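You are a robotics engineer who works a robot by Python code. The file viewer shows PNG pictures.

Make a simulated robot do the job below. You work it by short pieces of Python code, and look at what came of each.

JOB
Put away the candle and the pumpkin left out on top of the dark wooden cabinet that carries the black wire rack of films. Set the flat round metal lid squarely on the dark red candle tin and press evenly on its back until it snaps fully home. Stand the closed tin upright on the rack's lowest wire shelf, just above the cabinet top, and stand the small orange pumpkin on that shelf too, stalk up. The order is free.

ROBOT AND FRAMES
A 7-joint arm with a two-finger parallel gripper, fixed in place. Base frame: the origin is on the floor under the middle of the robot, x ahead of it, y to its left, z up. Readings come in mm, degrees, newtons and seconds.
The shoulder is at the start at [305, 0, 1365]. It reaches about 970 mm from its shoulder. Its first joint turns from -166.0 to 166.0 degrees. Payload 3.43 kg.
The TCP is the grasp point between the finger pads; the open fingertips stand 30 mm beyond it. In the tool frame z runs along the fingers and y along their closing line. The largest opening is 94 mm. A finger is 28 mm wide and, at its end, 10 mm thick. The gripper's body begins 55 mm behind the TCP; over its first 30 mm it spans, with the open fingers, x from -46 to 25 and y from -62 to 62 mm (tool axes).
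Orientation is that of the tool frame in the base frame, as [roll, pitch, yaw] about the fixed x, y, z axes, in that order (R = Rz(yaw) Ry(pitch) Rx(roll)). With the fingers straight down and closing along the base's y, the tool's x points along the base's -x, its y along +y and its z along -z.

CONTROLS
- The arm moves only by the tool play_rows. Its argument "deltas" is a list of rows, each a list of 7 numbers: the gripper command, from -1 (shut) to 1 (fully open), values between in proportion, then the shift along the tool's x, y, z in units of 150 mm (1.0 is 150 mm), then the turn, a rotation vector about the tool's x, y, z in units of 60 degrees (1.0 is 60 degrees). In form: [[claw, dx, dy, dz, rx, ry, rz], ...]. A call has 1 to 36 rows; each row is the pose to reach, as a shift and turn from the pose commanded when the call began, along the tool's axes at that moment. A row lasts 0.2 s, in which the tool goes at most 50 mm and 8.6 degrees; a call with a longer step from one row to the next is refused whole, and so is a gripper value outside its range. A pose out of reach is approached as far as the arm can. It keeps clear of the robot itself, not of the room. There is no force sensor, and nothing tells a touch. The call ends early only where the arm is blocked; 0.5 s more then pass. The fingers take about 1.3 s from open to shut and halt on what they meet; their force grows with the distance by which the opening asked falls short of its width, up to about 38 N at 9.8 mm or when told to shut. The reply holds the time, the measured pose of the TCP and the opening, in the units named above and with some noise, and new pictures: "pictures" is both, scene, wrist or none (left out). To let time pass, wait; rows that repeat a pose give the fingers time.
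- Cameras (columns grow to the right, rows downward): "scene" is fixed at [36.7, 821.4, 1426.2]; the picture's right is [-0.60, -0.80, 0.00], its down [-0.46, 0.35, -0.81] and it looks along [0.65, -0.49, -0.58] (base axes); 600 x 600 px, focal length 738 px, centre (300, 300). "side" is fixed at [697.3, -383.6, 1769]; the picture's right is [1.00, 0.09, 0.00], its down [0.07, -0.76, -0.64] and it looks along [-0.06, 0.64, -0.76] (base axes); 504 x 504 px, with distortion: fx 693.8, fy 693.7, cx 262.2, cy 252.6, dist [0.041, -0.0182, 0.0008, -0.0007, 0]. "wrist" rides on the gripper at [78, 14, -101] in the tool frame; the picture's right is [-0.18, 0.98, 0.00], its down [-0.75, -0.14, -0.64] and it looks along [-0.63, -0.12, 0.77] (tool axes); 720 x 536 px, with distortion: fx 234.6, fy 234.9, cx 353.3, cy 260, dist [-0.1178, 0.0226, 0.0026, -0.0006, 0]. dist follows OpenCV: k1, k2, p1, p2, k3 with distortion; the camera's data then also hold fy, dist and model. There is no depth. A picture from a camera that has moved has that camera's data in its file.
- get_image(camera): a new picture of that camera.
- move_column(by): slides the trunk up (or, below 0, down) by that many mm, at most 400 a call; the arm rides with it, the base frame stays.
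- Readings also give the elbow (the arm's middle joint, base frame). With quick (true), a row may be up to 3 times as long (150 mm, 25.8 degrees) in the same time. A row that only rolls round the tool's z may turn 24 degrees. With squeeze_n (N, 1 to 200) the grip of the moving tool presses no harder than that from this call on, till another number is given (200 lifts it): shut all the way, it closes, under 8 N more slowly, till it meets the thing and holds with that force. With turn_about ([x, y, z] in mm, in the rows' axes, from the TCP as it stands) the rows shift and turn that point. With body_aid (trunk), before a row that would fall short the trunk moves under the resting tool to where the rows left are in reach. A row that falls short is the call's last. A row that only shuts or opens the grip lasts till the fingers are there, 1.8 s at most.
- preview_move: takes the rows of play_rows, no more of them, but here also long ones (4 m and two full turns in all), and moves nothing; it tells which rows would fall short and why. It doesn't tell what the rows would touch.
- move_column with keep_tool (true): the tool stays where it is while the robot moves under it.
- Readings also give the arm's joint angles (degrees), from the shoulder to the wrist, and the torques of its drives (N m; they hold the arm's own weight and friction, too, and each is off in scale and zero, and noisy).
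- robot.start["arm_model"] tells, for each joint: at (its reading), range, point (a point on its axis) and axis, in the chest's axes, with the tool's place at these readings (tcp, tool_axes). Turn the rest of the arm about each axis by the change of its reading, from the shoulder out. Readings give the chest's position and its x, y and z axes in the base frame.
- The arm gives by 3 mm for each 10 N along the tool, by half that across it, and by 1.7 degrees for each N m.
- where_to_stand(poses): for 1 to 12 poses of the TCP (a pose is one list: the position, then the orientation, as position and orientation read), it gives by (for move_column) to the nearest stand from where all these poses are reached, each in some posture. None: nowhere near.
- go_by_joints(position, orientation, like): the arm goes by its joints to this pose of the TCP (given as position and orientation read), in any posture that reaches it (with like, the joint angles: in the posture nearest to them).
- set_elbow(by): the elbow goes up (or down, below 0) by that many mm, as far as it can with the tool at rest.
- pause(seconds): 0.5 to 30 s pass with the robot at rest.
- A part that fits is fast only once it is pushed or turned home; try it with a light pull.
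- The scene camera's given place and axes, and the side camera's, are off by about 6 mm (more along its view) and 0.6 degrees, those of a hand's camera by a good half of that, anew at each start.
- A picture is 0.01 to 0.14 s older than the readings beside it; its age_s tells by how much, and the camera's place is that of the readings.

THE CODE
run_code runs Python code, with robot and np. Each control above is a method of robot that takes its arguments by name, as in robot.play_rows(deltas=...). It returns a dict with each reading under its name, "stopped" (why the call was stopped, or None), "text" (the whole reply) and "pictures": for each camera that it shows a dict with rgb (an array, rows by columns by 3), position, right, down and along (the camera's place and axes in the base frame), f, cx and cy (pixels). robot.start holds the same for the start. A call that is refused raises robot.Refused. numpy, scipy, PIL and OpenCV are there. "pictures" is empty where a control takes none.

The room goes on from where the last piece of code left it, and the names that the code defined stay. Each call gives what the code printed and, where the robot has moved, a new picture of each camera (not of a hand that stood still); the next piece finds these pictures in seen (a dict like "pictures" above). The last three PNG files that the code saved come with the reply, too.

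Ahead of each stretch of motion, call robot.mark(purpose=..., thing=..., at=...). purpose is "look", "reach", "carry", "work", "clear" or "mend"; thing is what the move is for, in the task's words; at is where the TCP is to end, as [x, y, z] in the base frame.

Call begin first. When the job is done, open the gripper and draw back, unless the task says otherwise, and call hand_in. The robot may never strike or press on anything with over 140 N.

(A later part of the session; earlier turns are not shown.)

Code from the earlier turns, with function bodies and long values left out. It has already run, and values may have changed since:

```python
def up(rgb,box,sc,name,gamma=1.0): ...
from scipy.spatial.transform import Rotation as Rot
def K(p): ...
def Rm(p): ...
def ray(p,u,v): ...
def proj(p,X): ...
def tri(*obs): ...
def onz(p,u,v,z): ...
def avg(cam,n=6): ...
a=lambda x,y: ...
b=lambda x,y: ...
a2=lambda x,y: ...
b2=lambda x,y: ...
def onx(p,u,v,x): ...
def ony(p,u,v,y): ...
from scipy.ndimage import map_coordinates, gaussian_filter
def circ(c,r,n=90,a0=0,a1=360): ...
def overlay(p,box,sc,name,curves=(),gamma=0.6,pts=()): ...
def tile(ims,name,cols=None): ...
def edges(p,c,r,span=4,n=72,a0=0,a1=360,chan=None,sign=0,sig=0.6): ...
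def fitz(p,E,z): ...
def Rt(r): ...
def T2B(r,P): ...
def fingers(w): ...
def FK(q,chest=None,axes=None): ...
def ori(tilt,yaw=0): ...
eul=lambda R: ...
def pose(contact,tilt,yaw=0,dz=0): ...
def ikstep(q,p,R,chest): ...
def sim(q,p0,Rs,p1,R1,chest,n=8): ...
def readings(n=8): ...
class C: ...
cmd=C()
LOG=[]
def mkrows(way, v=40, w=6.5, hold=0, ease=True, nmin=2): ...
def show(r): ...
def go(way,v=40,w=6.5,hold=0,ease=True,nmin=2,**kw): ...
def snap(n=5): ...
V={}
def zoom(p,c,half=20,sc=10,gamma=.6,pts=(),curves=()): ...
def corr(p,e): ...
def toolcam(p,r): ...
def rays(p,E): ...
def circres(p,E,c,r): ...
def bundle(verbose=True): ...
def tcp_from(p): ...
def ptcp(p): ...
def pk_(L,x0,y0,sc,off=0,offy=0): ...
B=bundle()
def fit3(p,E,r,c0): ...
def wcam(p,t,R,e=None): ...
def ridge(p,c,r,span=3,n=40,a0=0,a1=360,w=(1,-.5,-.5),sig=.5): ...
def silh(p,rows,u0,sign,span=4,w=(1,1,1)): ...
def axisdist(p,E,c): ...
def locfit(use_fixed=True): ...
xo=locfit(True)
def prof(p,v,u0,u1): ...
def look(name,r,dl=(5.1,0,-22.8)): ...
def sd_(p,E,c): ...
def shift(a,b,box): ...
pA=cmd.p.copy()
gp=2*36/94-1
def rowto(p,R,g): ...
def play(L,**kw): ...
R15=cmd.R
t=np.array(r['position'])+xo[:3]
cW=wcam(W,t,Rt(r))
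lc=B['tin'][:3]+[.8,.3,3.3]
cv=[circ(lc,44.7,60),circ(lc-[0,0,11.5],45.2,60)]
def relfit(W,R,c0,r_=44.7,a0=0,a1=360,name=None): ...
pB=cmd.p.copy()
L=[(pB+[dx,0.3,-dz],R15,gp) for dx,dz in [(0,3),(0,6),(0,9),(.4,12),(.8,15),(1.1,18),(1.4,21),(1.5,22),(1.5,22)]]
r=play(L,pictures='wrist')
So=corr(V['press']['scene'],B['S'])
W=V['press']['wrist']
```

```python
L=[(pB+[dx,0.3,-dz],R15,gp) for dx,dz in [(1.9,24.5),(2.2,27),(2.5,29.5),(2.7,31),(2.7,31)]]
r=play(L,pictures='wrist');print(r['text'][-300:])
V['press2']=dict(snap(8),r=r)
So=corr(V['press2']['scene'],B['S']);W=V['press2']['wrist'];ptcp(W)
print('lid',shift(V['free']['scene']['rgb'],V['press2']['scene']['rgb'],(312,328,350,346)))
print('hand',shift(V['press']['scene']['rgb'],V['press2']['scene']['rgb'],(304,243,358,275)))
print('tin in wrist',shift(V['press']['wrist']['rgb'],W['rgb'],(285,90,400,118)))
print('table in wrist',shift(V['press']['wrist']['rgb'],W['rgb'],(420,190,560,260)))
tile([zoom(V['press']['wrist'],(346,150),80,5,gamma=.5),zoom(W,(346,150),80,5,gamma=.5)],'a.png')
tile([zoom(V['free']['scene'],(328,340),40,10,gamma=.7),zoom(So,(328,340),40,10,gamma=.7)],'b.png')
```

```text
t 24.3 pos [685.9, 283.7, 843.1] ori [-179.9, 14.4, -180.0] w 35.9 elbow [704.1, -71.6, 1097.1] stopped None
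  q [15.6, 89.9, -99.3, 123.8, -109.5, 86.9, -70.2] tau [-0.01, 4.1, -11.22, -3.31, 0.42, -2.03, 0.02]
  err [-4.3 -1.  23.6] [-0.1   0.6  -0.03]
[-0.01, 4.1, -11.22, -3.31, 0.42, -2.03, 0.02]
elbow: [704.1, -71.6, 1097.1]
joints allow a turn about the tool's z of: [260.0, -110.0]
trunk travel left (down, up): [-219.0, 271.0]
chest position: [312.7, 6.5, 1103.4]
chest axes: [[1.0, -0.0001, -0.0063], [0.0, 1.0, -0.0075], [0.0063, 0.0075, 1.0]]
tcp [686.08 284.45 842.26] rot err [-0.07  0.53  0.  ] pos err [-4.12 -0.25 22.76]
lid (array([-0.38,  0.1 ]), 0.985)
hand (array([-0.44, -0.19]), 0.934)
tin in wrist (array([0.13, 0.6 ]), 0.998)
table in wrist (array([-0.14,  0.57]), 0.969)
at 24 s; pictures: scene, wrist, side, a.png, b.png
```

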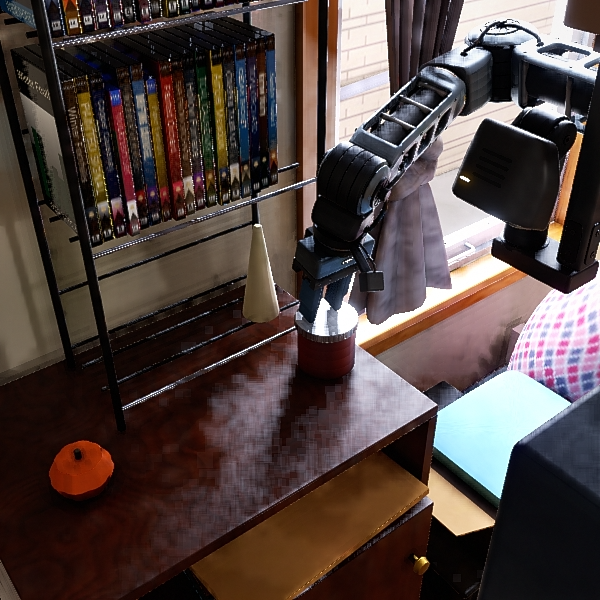

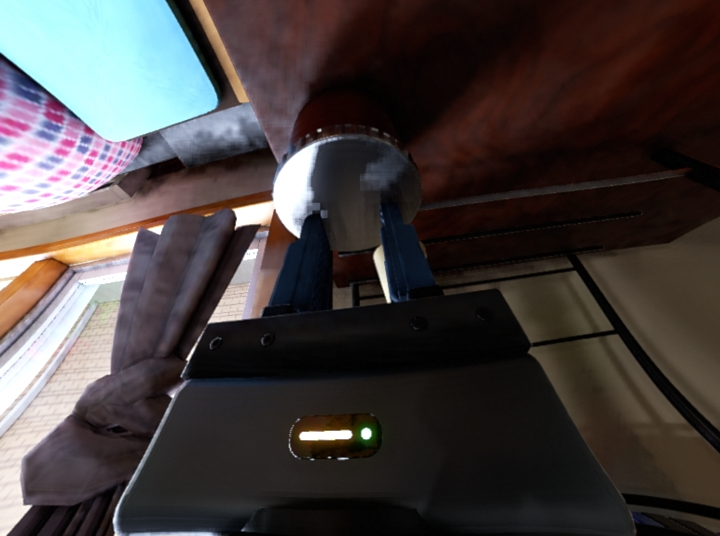

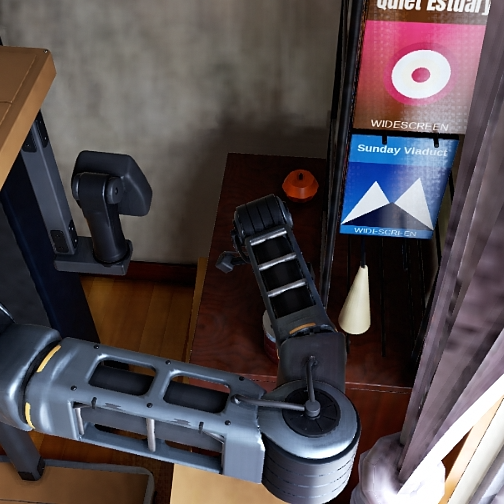

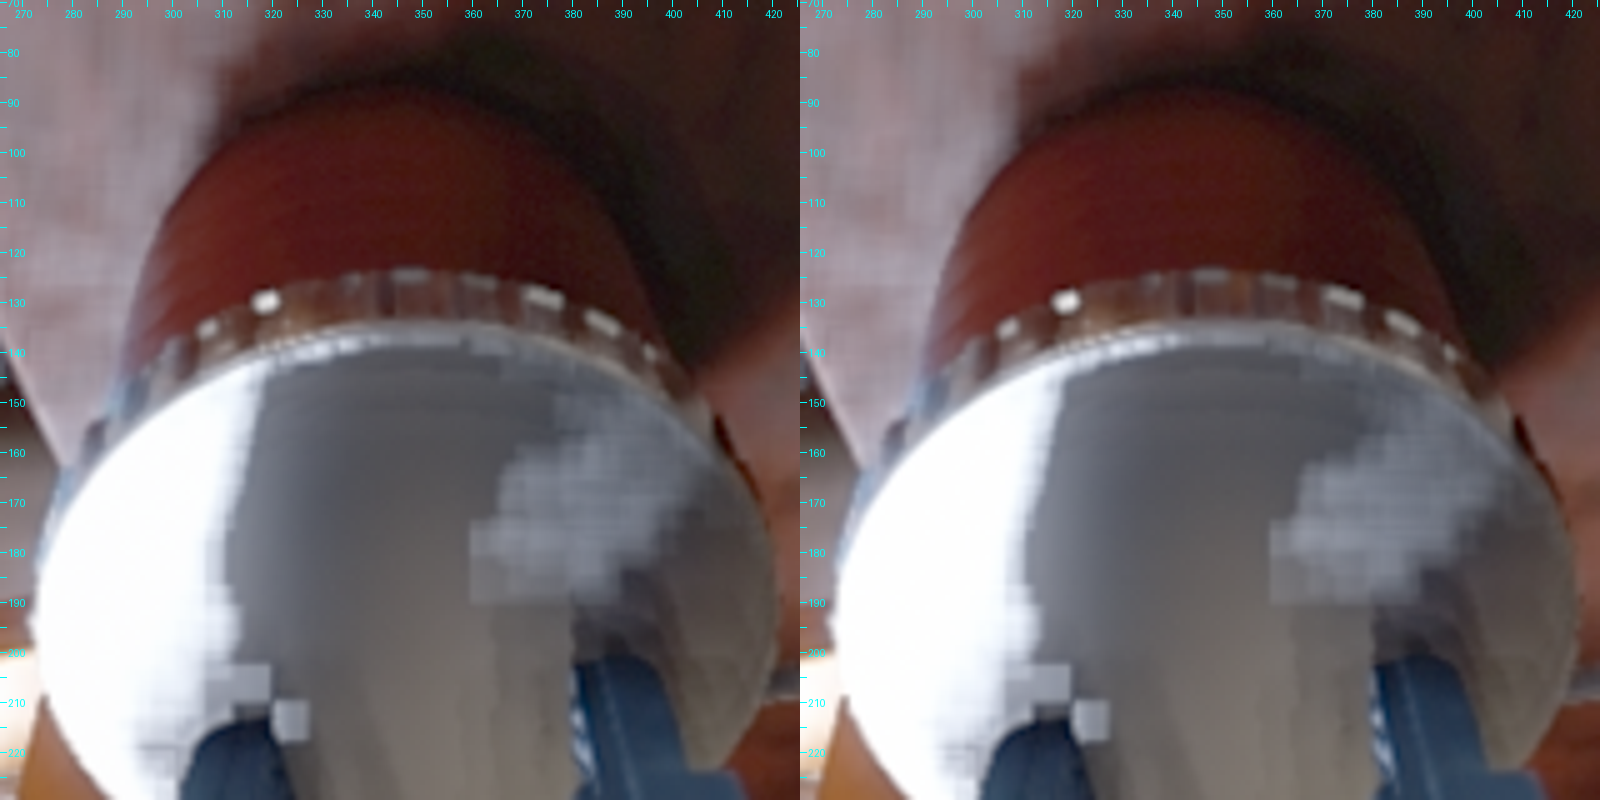

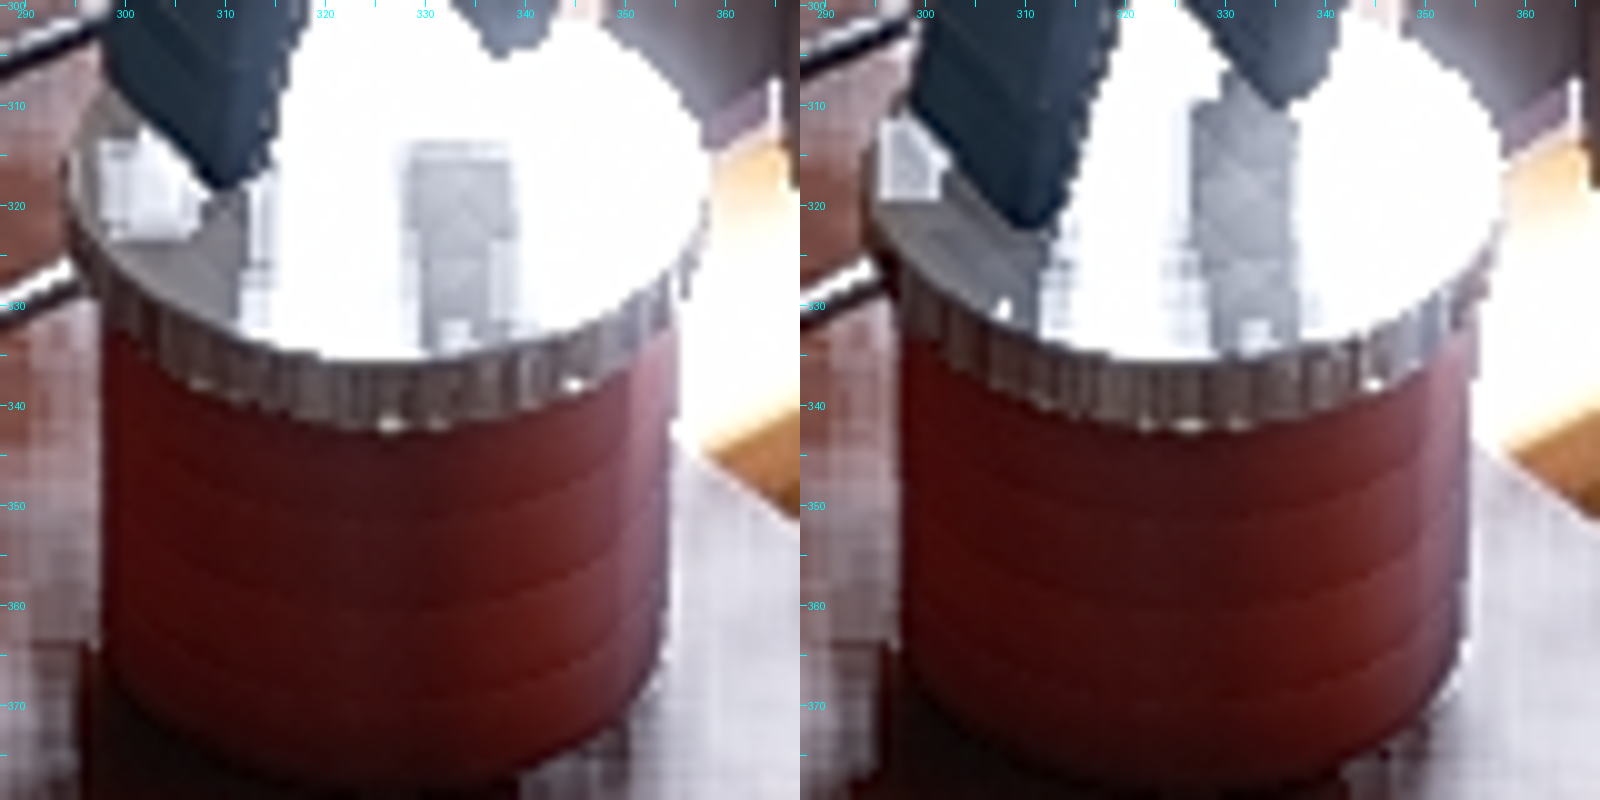

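```python
TC=np.array([679.0,284.5])
pl,R55=pose((*TC,804.5),55,0,19);pt,_=pose((*TC,762),55,0,19);print(pl,pt)
off=np.array([2.0,1.0,0])  # command minus reached, seen so far
way=[(pB+[0,0,2],R15,gp),((676,285.4,866),ori(20),0.1),((650,285.5,862),ori(38),0.7),(pl+off+[-35,0,10],R55,1)]
print(robot.preview_move(deltas=mkrows(way,v=22))['text'])
print(robot.preview_move(deltas=mkrows(way+[(pl+off,R55,1),(pt+off,R55,1),(pt+off+[-20,40,50],R55,1),(pt+off+[0,130,50],R55,1),(pt+off+[134,130,45],R55,1)],v=45,w=8))['text'])
q=r['joint angles'];ch=np.array(r['chest position']);p,R=np.array(r['position']),R15
for pp in (way[-1][0],pt,pt+[0,130,50],pt+[134,130,45]):
    q,e=sim(q,p,R,np.array(pp),R55,ch);p,R=np.array(pp),R55;print(q.round(),round(e,1),FK(q,ch)[2][3].round(),FK(q,ch)[2][5].round())
```

```text
[663.43611116 284.5        815.39795229] [663.43611116 284.5        772.89795229]
every row is in reach
every row is in reach
[  -4.   89. -119.  134. -146.  115.  -39.] 0.0 [ 702.   53. 1077.] [462. 285. 943.]
[  -3.   87. -126.  127. -152.  107.  -40.] 0.0 [ 701.   43. 1059.] [495. 284. 891.]
[ -16.   88. -114.  112. -142.  107.  -48.] 0.0 [ 680.  137. 1075.] [495. 414. 941.]
[ -10.   90. -115.   98. -145.   89.  -59.] 0.0 [ 694.   96. 1089.] [629. 414. 936.]
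at 24 s; pictures: scene, wrist, side
```

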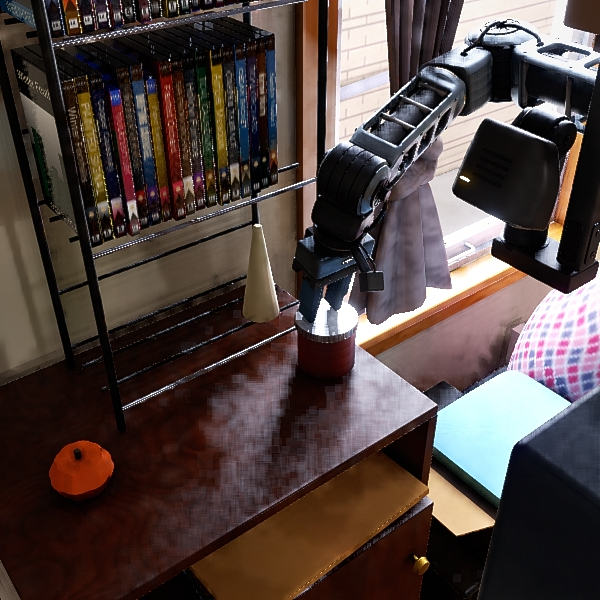

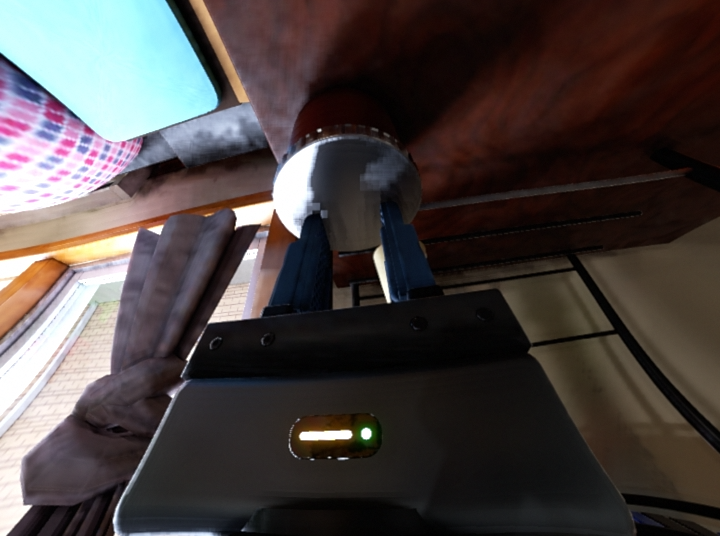

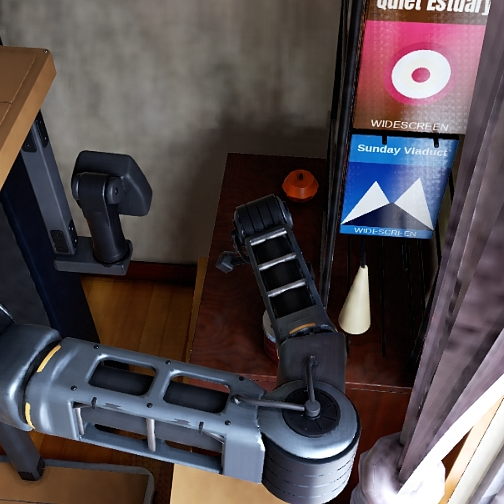

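```python
robot.mark(purpose='reach',thing='closed candle tin (rim of the lid, for a light pull)',at=[663,284,815])
way=[(pB+[0,0,2],R15,gp),((676,285.4,866),ori(20),0.6),((650,285.5,862),ori(38),1),(pl+off+[-35,0,10],R55,1)]
r=go(way,v=20,w=6,hold=1,pictures='wrist')
V['side1']=dict(snap(8),r=r);W=V['side1']['wrist'];ptcp(W)
def pose_est(name):
    r=V[name]['r'];t,R=tcp_from(V[name]['wrist']);return (t+np.array(r['position']))/2,Rot.from_matrix([R,Rt(r)]).mean().as_matrix()
t,R=pose_est('side1');cW=wcam(W,t,R)
lc=np.array([*TC,810]);cv=[circ(lc,44.7,60),circ(lc-[0,0,11.8],45.2,60),circ((*TC,729),41.5,60)]
zoom(cW,(350,200),110,5.5,curves=cv).save('a.png')
So=corr(V['side1']['scene'],B['S']);Do=corr(V['side1']['side'],B['D'])
tile([zoom(So,(345,335),60,7),zoom(Do,(280,325),60,7)],'b.png')
```

```text
t 27.5 pos [628.4, 284.0, 824.5] ori [179.6, 54.9, 179.8] w 93.8 elbow [697.1, 94.1, 1149.0] stopped None
  q [-9.4, 99.4, -126.9, 137.8, -138.3, 108.3, -25.9] tau [1.58, 18.73, 6.5, 1.79, -0.41, 0.95, 0.05]
  err [-2.  -1.5 -0.9] [0.23 0.1  0.13]
tcp [629.78 284.65 824.5 ] rot err [0.27 0.19 0.02] pos err [-0.66 -0.85 -0.9 ]
at 28 s; pictures: scene, wrist, side, a.png, b.png
```

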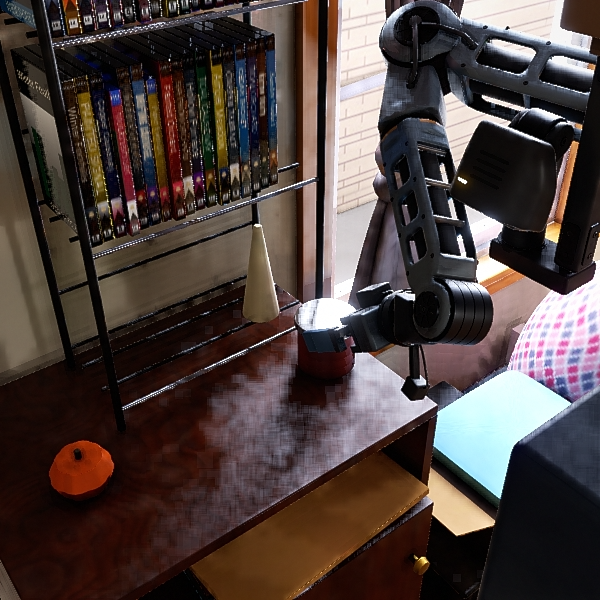

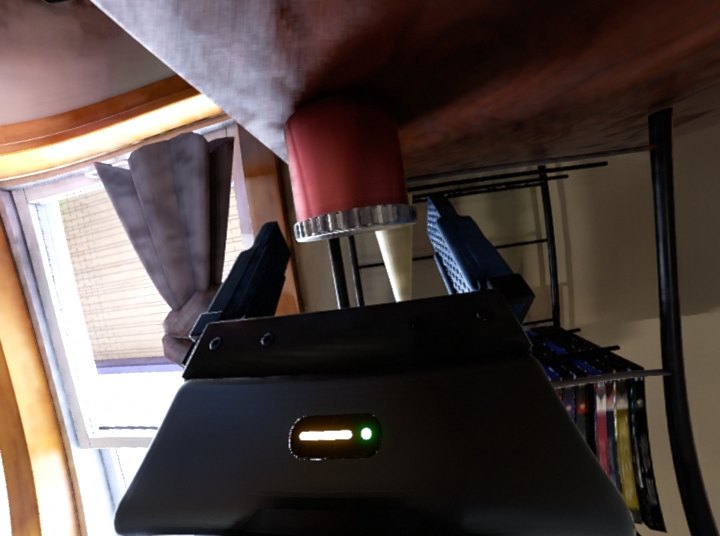

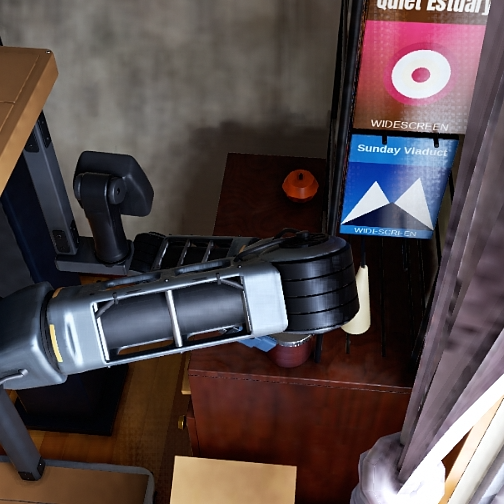

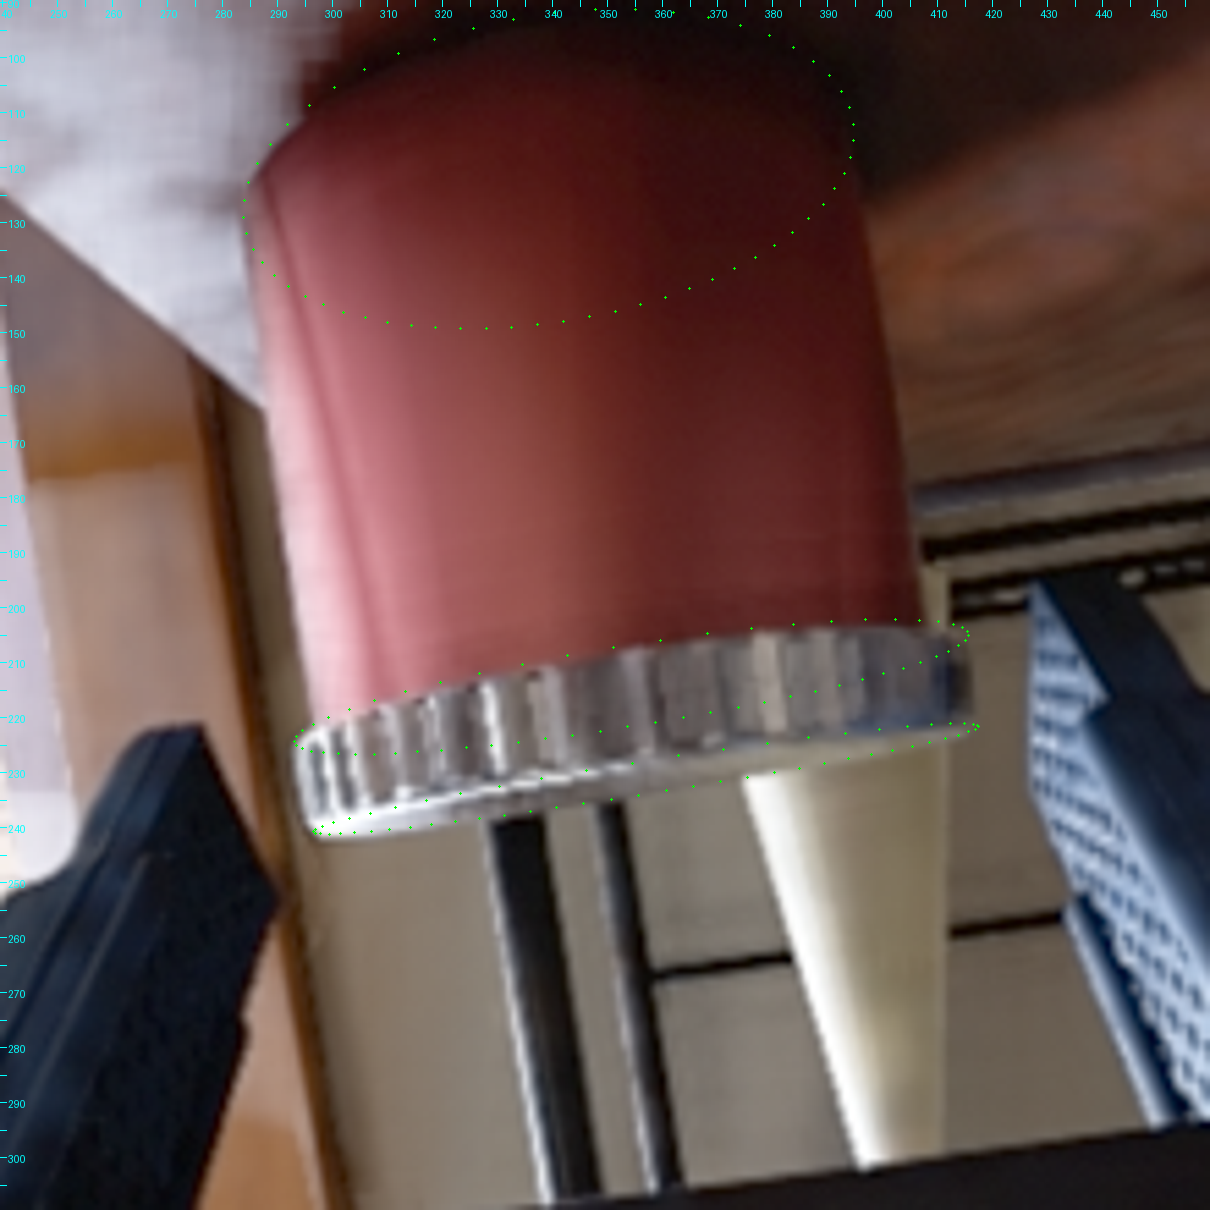

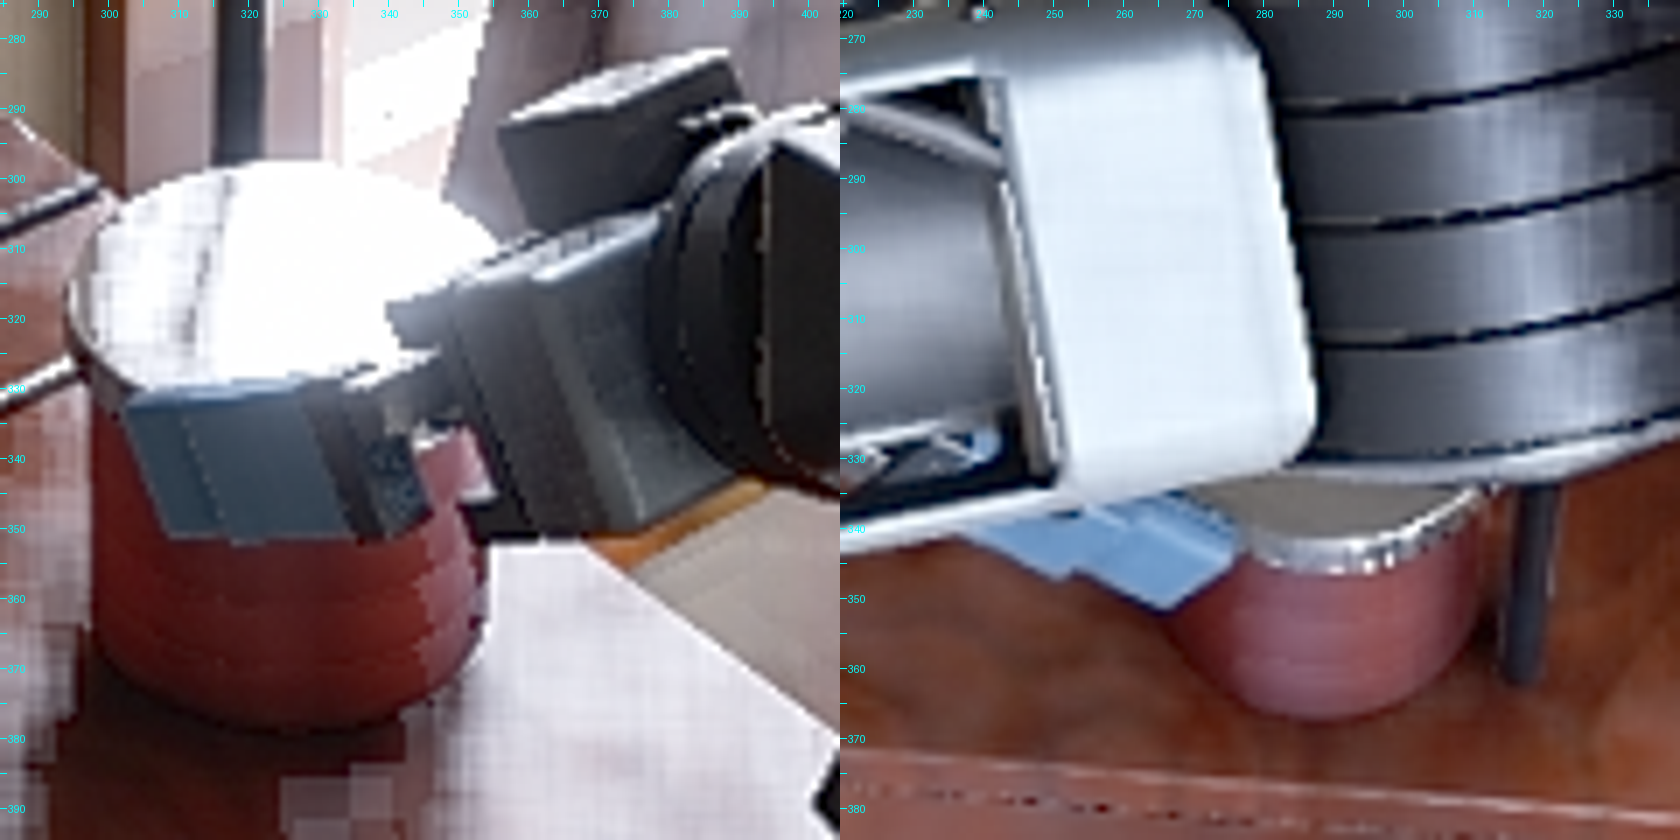

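```python
pin=np.array([664.8,285.6,816.0])
r=go([(pin+[-14,0,2],R55,1),(pin,R55,1)],v=10,hold=1)
r=go([(pin,R55,-1)],nmin=1,squeeze_n=20,pictures='wrist')
V['pull0']=dict(snap(6),r=r);ptcp(V['pull0']['wrist'])
```

```text
t 29.1 pos [662.8, 285.6, 815.8] ori [179.6, 54.9, 179.8] w 93.8 elbow [694.1, 91.6, 1169.2] stopped None
  q [-9.1, 102.8, -131.3, 134.2, -139.8, 100.5, -26.1] tau [1.07, 20.0, 6.62, 2.12, -0.33, 0.73, 0.0]
  err [-2.   0.  -0.2] [0.23 0.1  0.13]
t 30.4 pos [662.8, 285.5, 815.9] ori [179.9, 55.0, 179.9] w 89.7 elbow [693.1, 90.0, 1170.1] stopped None
  q [-9.2, 102.8, -131.3, 134.2, -139.7, 100.6, -26.2] tau [1.27, 20.28, 6.36, 1.76, -0.1, 1.02, -0.08]
  err [-2.  -0.1 -0.1] [ 0.06 -0.   -0.02]
tcp [663.45 284.39 815.83] rot err [ 0.1   0.2  -0.11] pos err [-1.35 -1.21 -0.17]
at 30 s; pictures: scene, wrist, side
```

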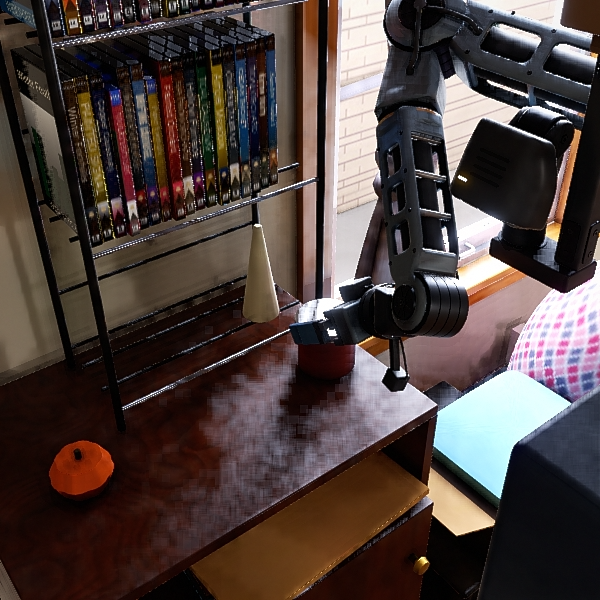

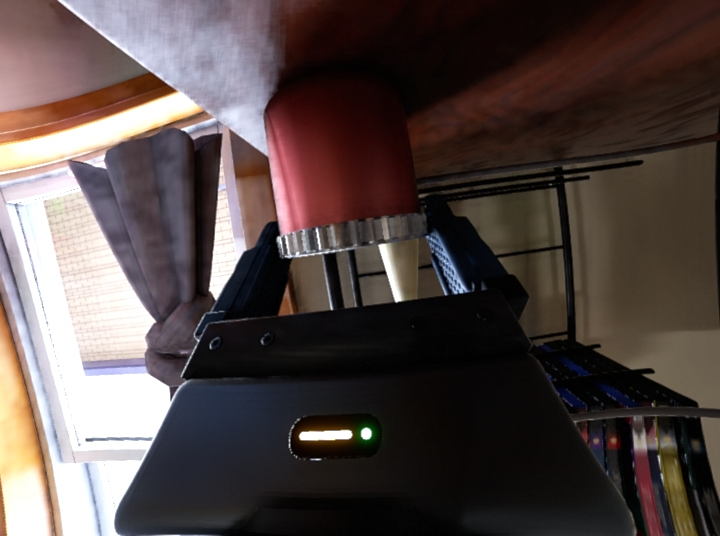

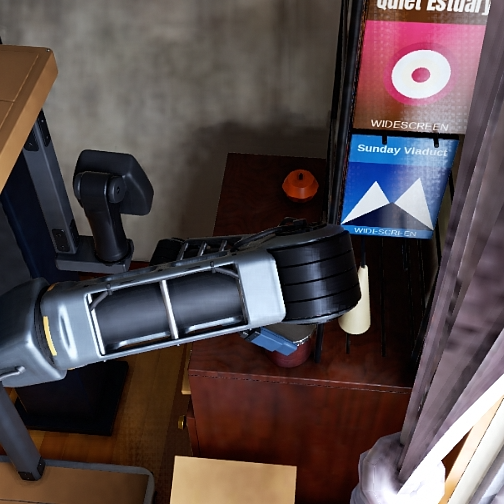

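```python
robot.mark(purpose='work',thing='light pull on the metal lid to try that it is fast',at=[663,285,822])
r=go([(pin+[0,0,6],R55,-1)],v=3,hold=1,pictures='wrist')
V['pull1']=dict(snap(6),r=r);ptcp(V['pull1']['wrist'])
A,Bq=V['pull0'],V['pull1']
print('scene: hand',shift(A['scene']['rgb'],Bq['scene']['rgb'],(300,322,380,345)),'tin foot',shift(A['scene']['rgb'],Bq['scene']['rgb'],(303,356,350,380)))
print('wrist: tin',shift(A['wrist']['rgb'],Bq['wrist']['rgb'],(262,90,300,130)),'lid',shift(A['wrist']['rgb'],Bq['wrist']['rgb'],(300,215,410,245)),'wires',shift(A['wrist']['rgb'],Bq['wrist']['rgb'],(520,150,660,200)))
tile([zoom(A['wrist'],(345,160),105,3.6,gamma=.45),zoom(Bq['wrist'],(345,160),105,3.6,gamma=.45)],'a.png')
tile([zoom(A['scene'],(326,350),40,9),zoom(Bq['scene'],(326,350),40,9),zoom(A['side'],(288,345),30,12),zoom(Bq['side'],(288,345),30,12)],'b.png',2)
```

```text
t 31.2 pos [661.9, 283.0, 820.2] ori [-179.9, 54.7, 179.9] w 89.7 elbow [693.0, 91.3, 1174.1] stopped None
  q [-8.9, 103.4, -130.7, 134.6, -139.0, 100.5, -26.5] tau [0.25, 20.23, 7.14, 1.15, -0.57, 1.34, -0.12]
  err [-2.9 -2.6 -1.8] [-0.06  0.3  -0.18]
tcp [663.27 283.39 819.91] rot err [-0.05  0.36 -0.07] pos err [-1.53 -2.21 -2.09]
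scene: hand (array([ 0.29, -2.98]), 0.924) tin foot (array([-0.57, -0.79]), 0.928)
wrist: tin (array([-0.21, -8.88]), 0.958) lid (array([ 0.02, -0.06]), 0.996) wires (array([-0.2 , -3.47]), 0.942)
at 31 s; pictures: scene, wrist, side, a.png, b.png
```

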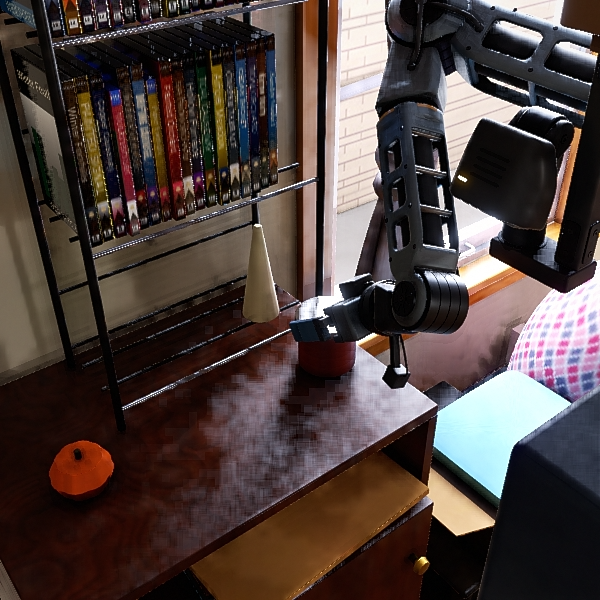

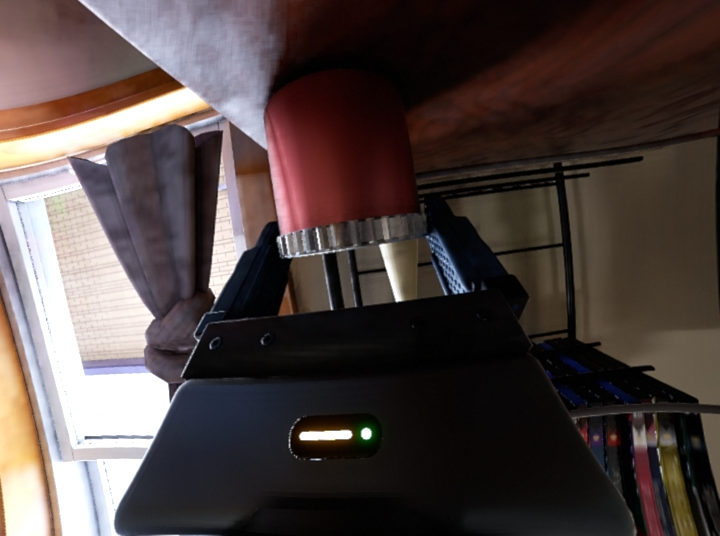

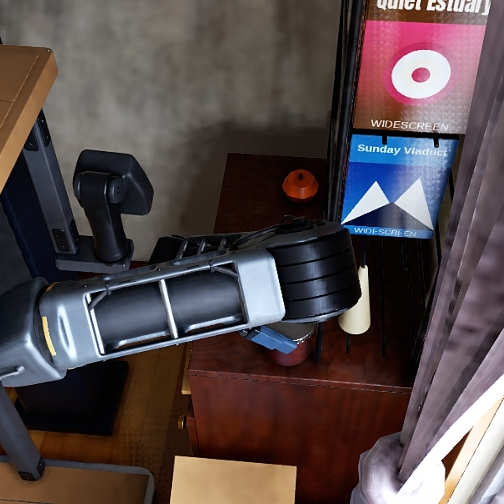

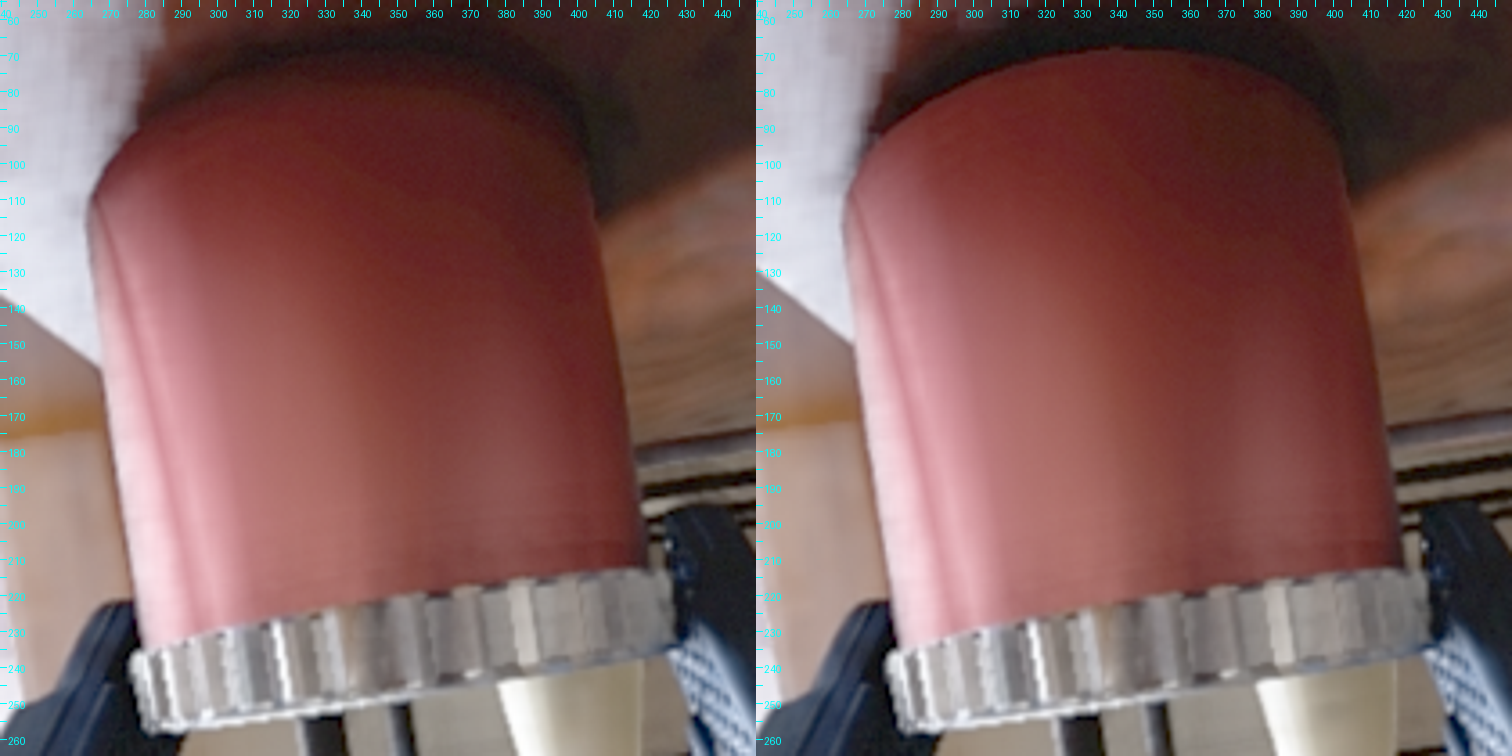

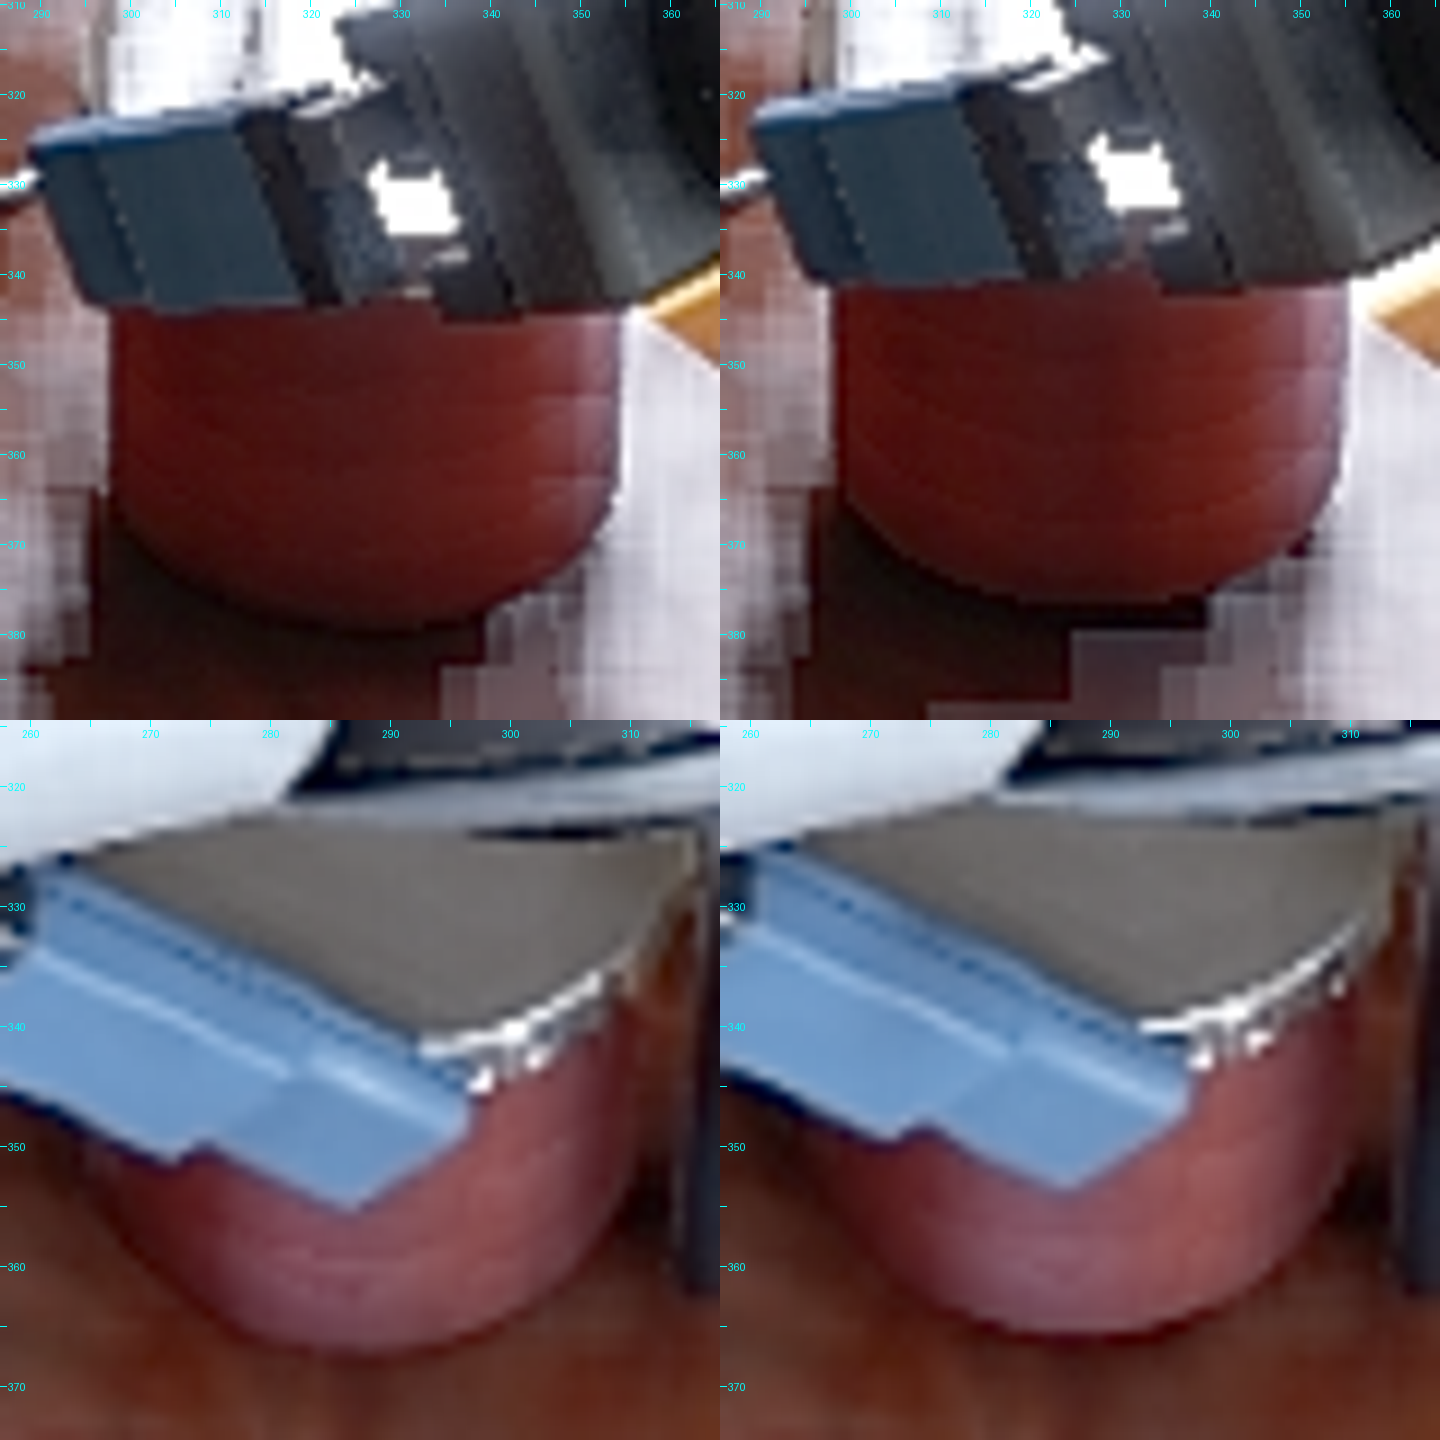

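```python
for n in('pull0','pull1'):
    W=V[n]['wrist'];print(n)
    g=W['rgb'][...,0]-W['rgb'][...,1]
    for u in (300,340,380):
        col=gaussian_filter(g[:,u-3:u+4].mean(1),.7);v=55+np.argmax(np.gradient(col)[55:105]);print(u,v,col[v-4:v+6].round(0))
t,R=pose_est('pull0');cW=wcam(V['pull0']['wrist'],t,R);print(t)
lc=np.array([*TC,810]);cv=[circ(lc,44.7,60),circ(lc-[0,0,11.5],45.2,60),circ((*TC,729),41.5,60)]
t1,R1=pose_est('pull1');cW1=wcam(V['pull1']['wrist'],t,R)
tile([zoom(cW,(345,160),105,3.8,gamma=.45,curves=cv),zoom(cW1,(345,160),105,3.8,gamma=.45,curves=cv)],'a.png')
# shelf wires and posts in the wrist pictures
t,R=pose_est('side1');c1=wcam(V['side1']['wrist'],t,R)
def line(a,b,n=30): return np.linspace(a,b,n)
rack=[line((x,258,763),(x,587,763)) for x in (732,783,843,893)]+[line((733,587,729),(733,587,1000)),line((894,587,729),(894,587,1000)),line((732,259,729),(732,259,1000)),line((732,259,994),(732,587,994))]
overlay(c1,(300,90,720,420),3.5,'b.png',rack,.5)
```

```text
pull0
300 82 [ 7.  8.  9. 11. 13. 15. 16. 18. 19. 21.]
340 77 [ 6.  7.  8.  9. 11. 12. 13. 14. 16. 17.]
380 85 [ 6.  7.  8.  8.  9. 10. 11. 11. 12. 13.]
pull1
300 77 [ 1.  1.  4.  7. 13. 19. 24. 28. 30. 32.]
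340 68 [ 0.  0.  1.  4.  8. 12. 15. 17. 18. 19.]
380 75 [ 1.  1.  2.  3.  4.  6.  8.  9.  9. 10.]
[663.12356773 284.94527687 815.86675853]
at 31 s; pictures: a.png, b.png
```

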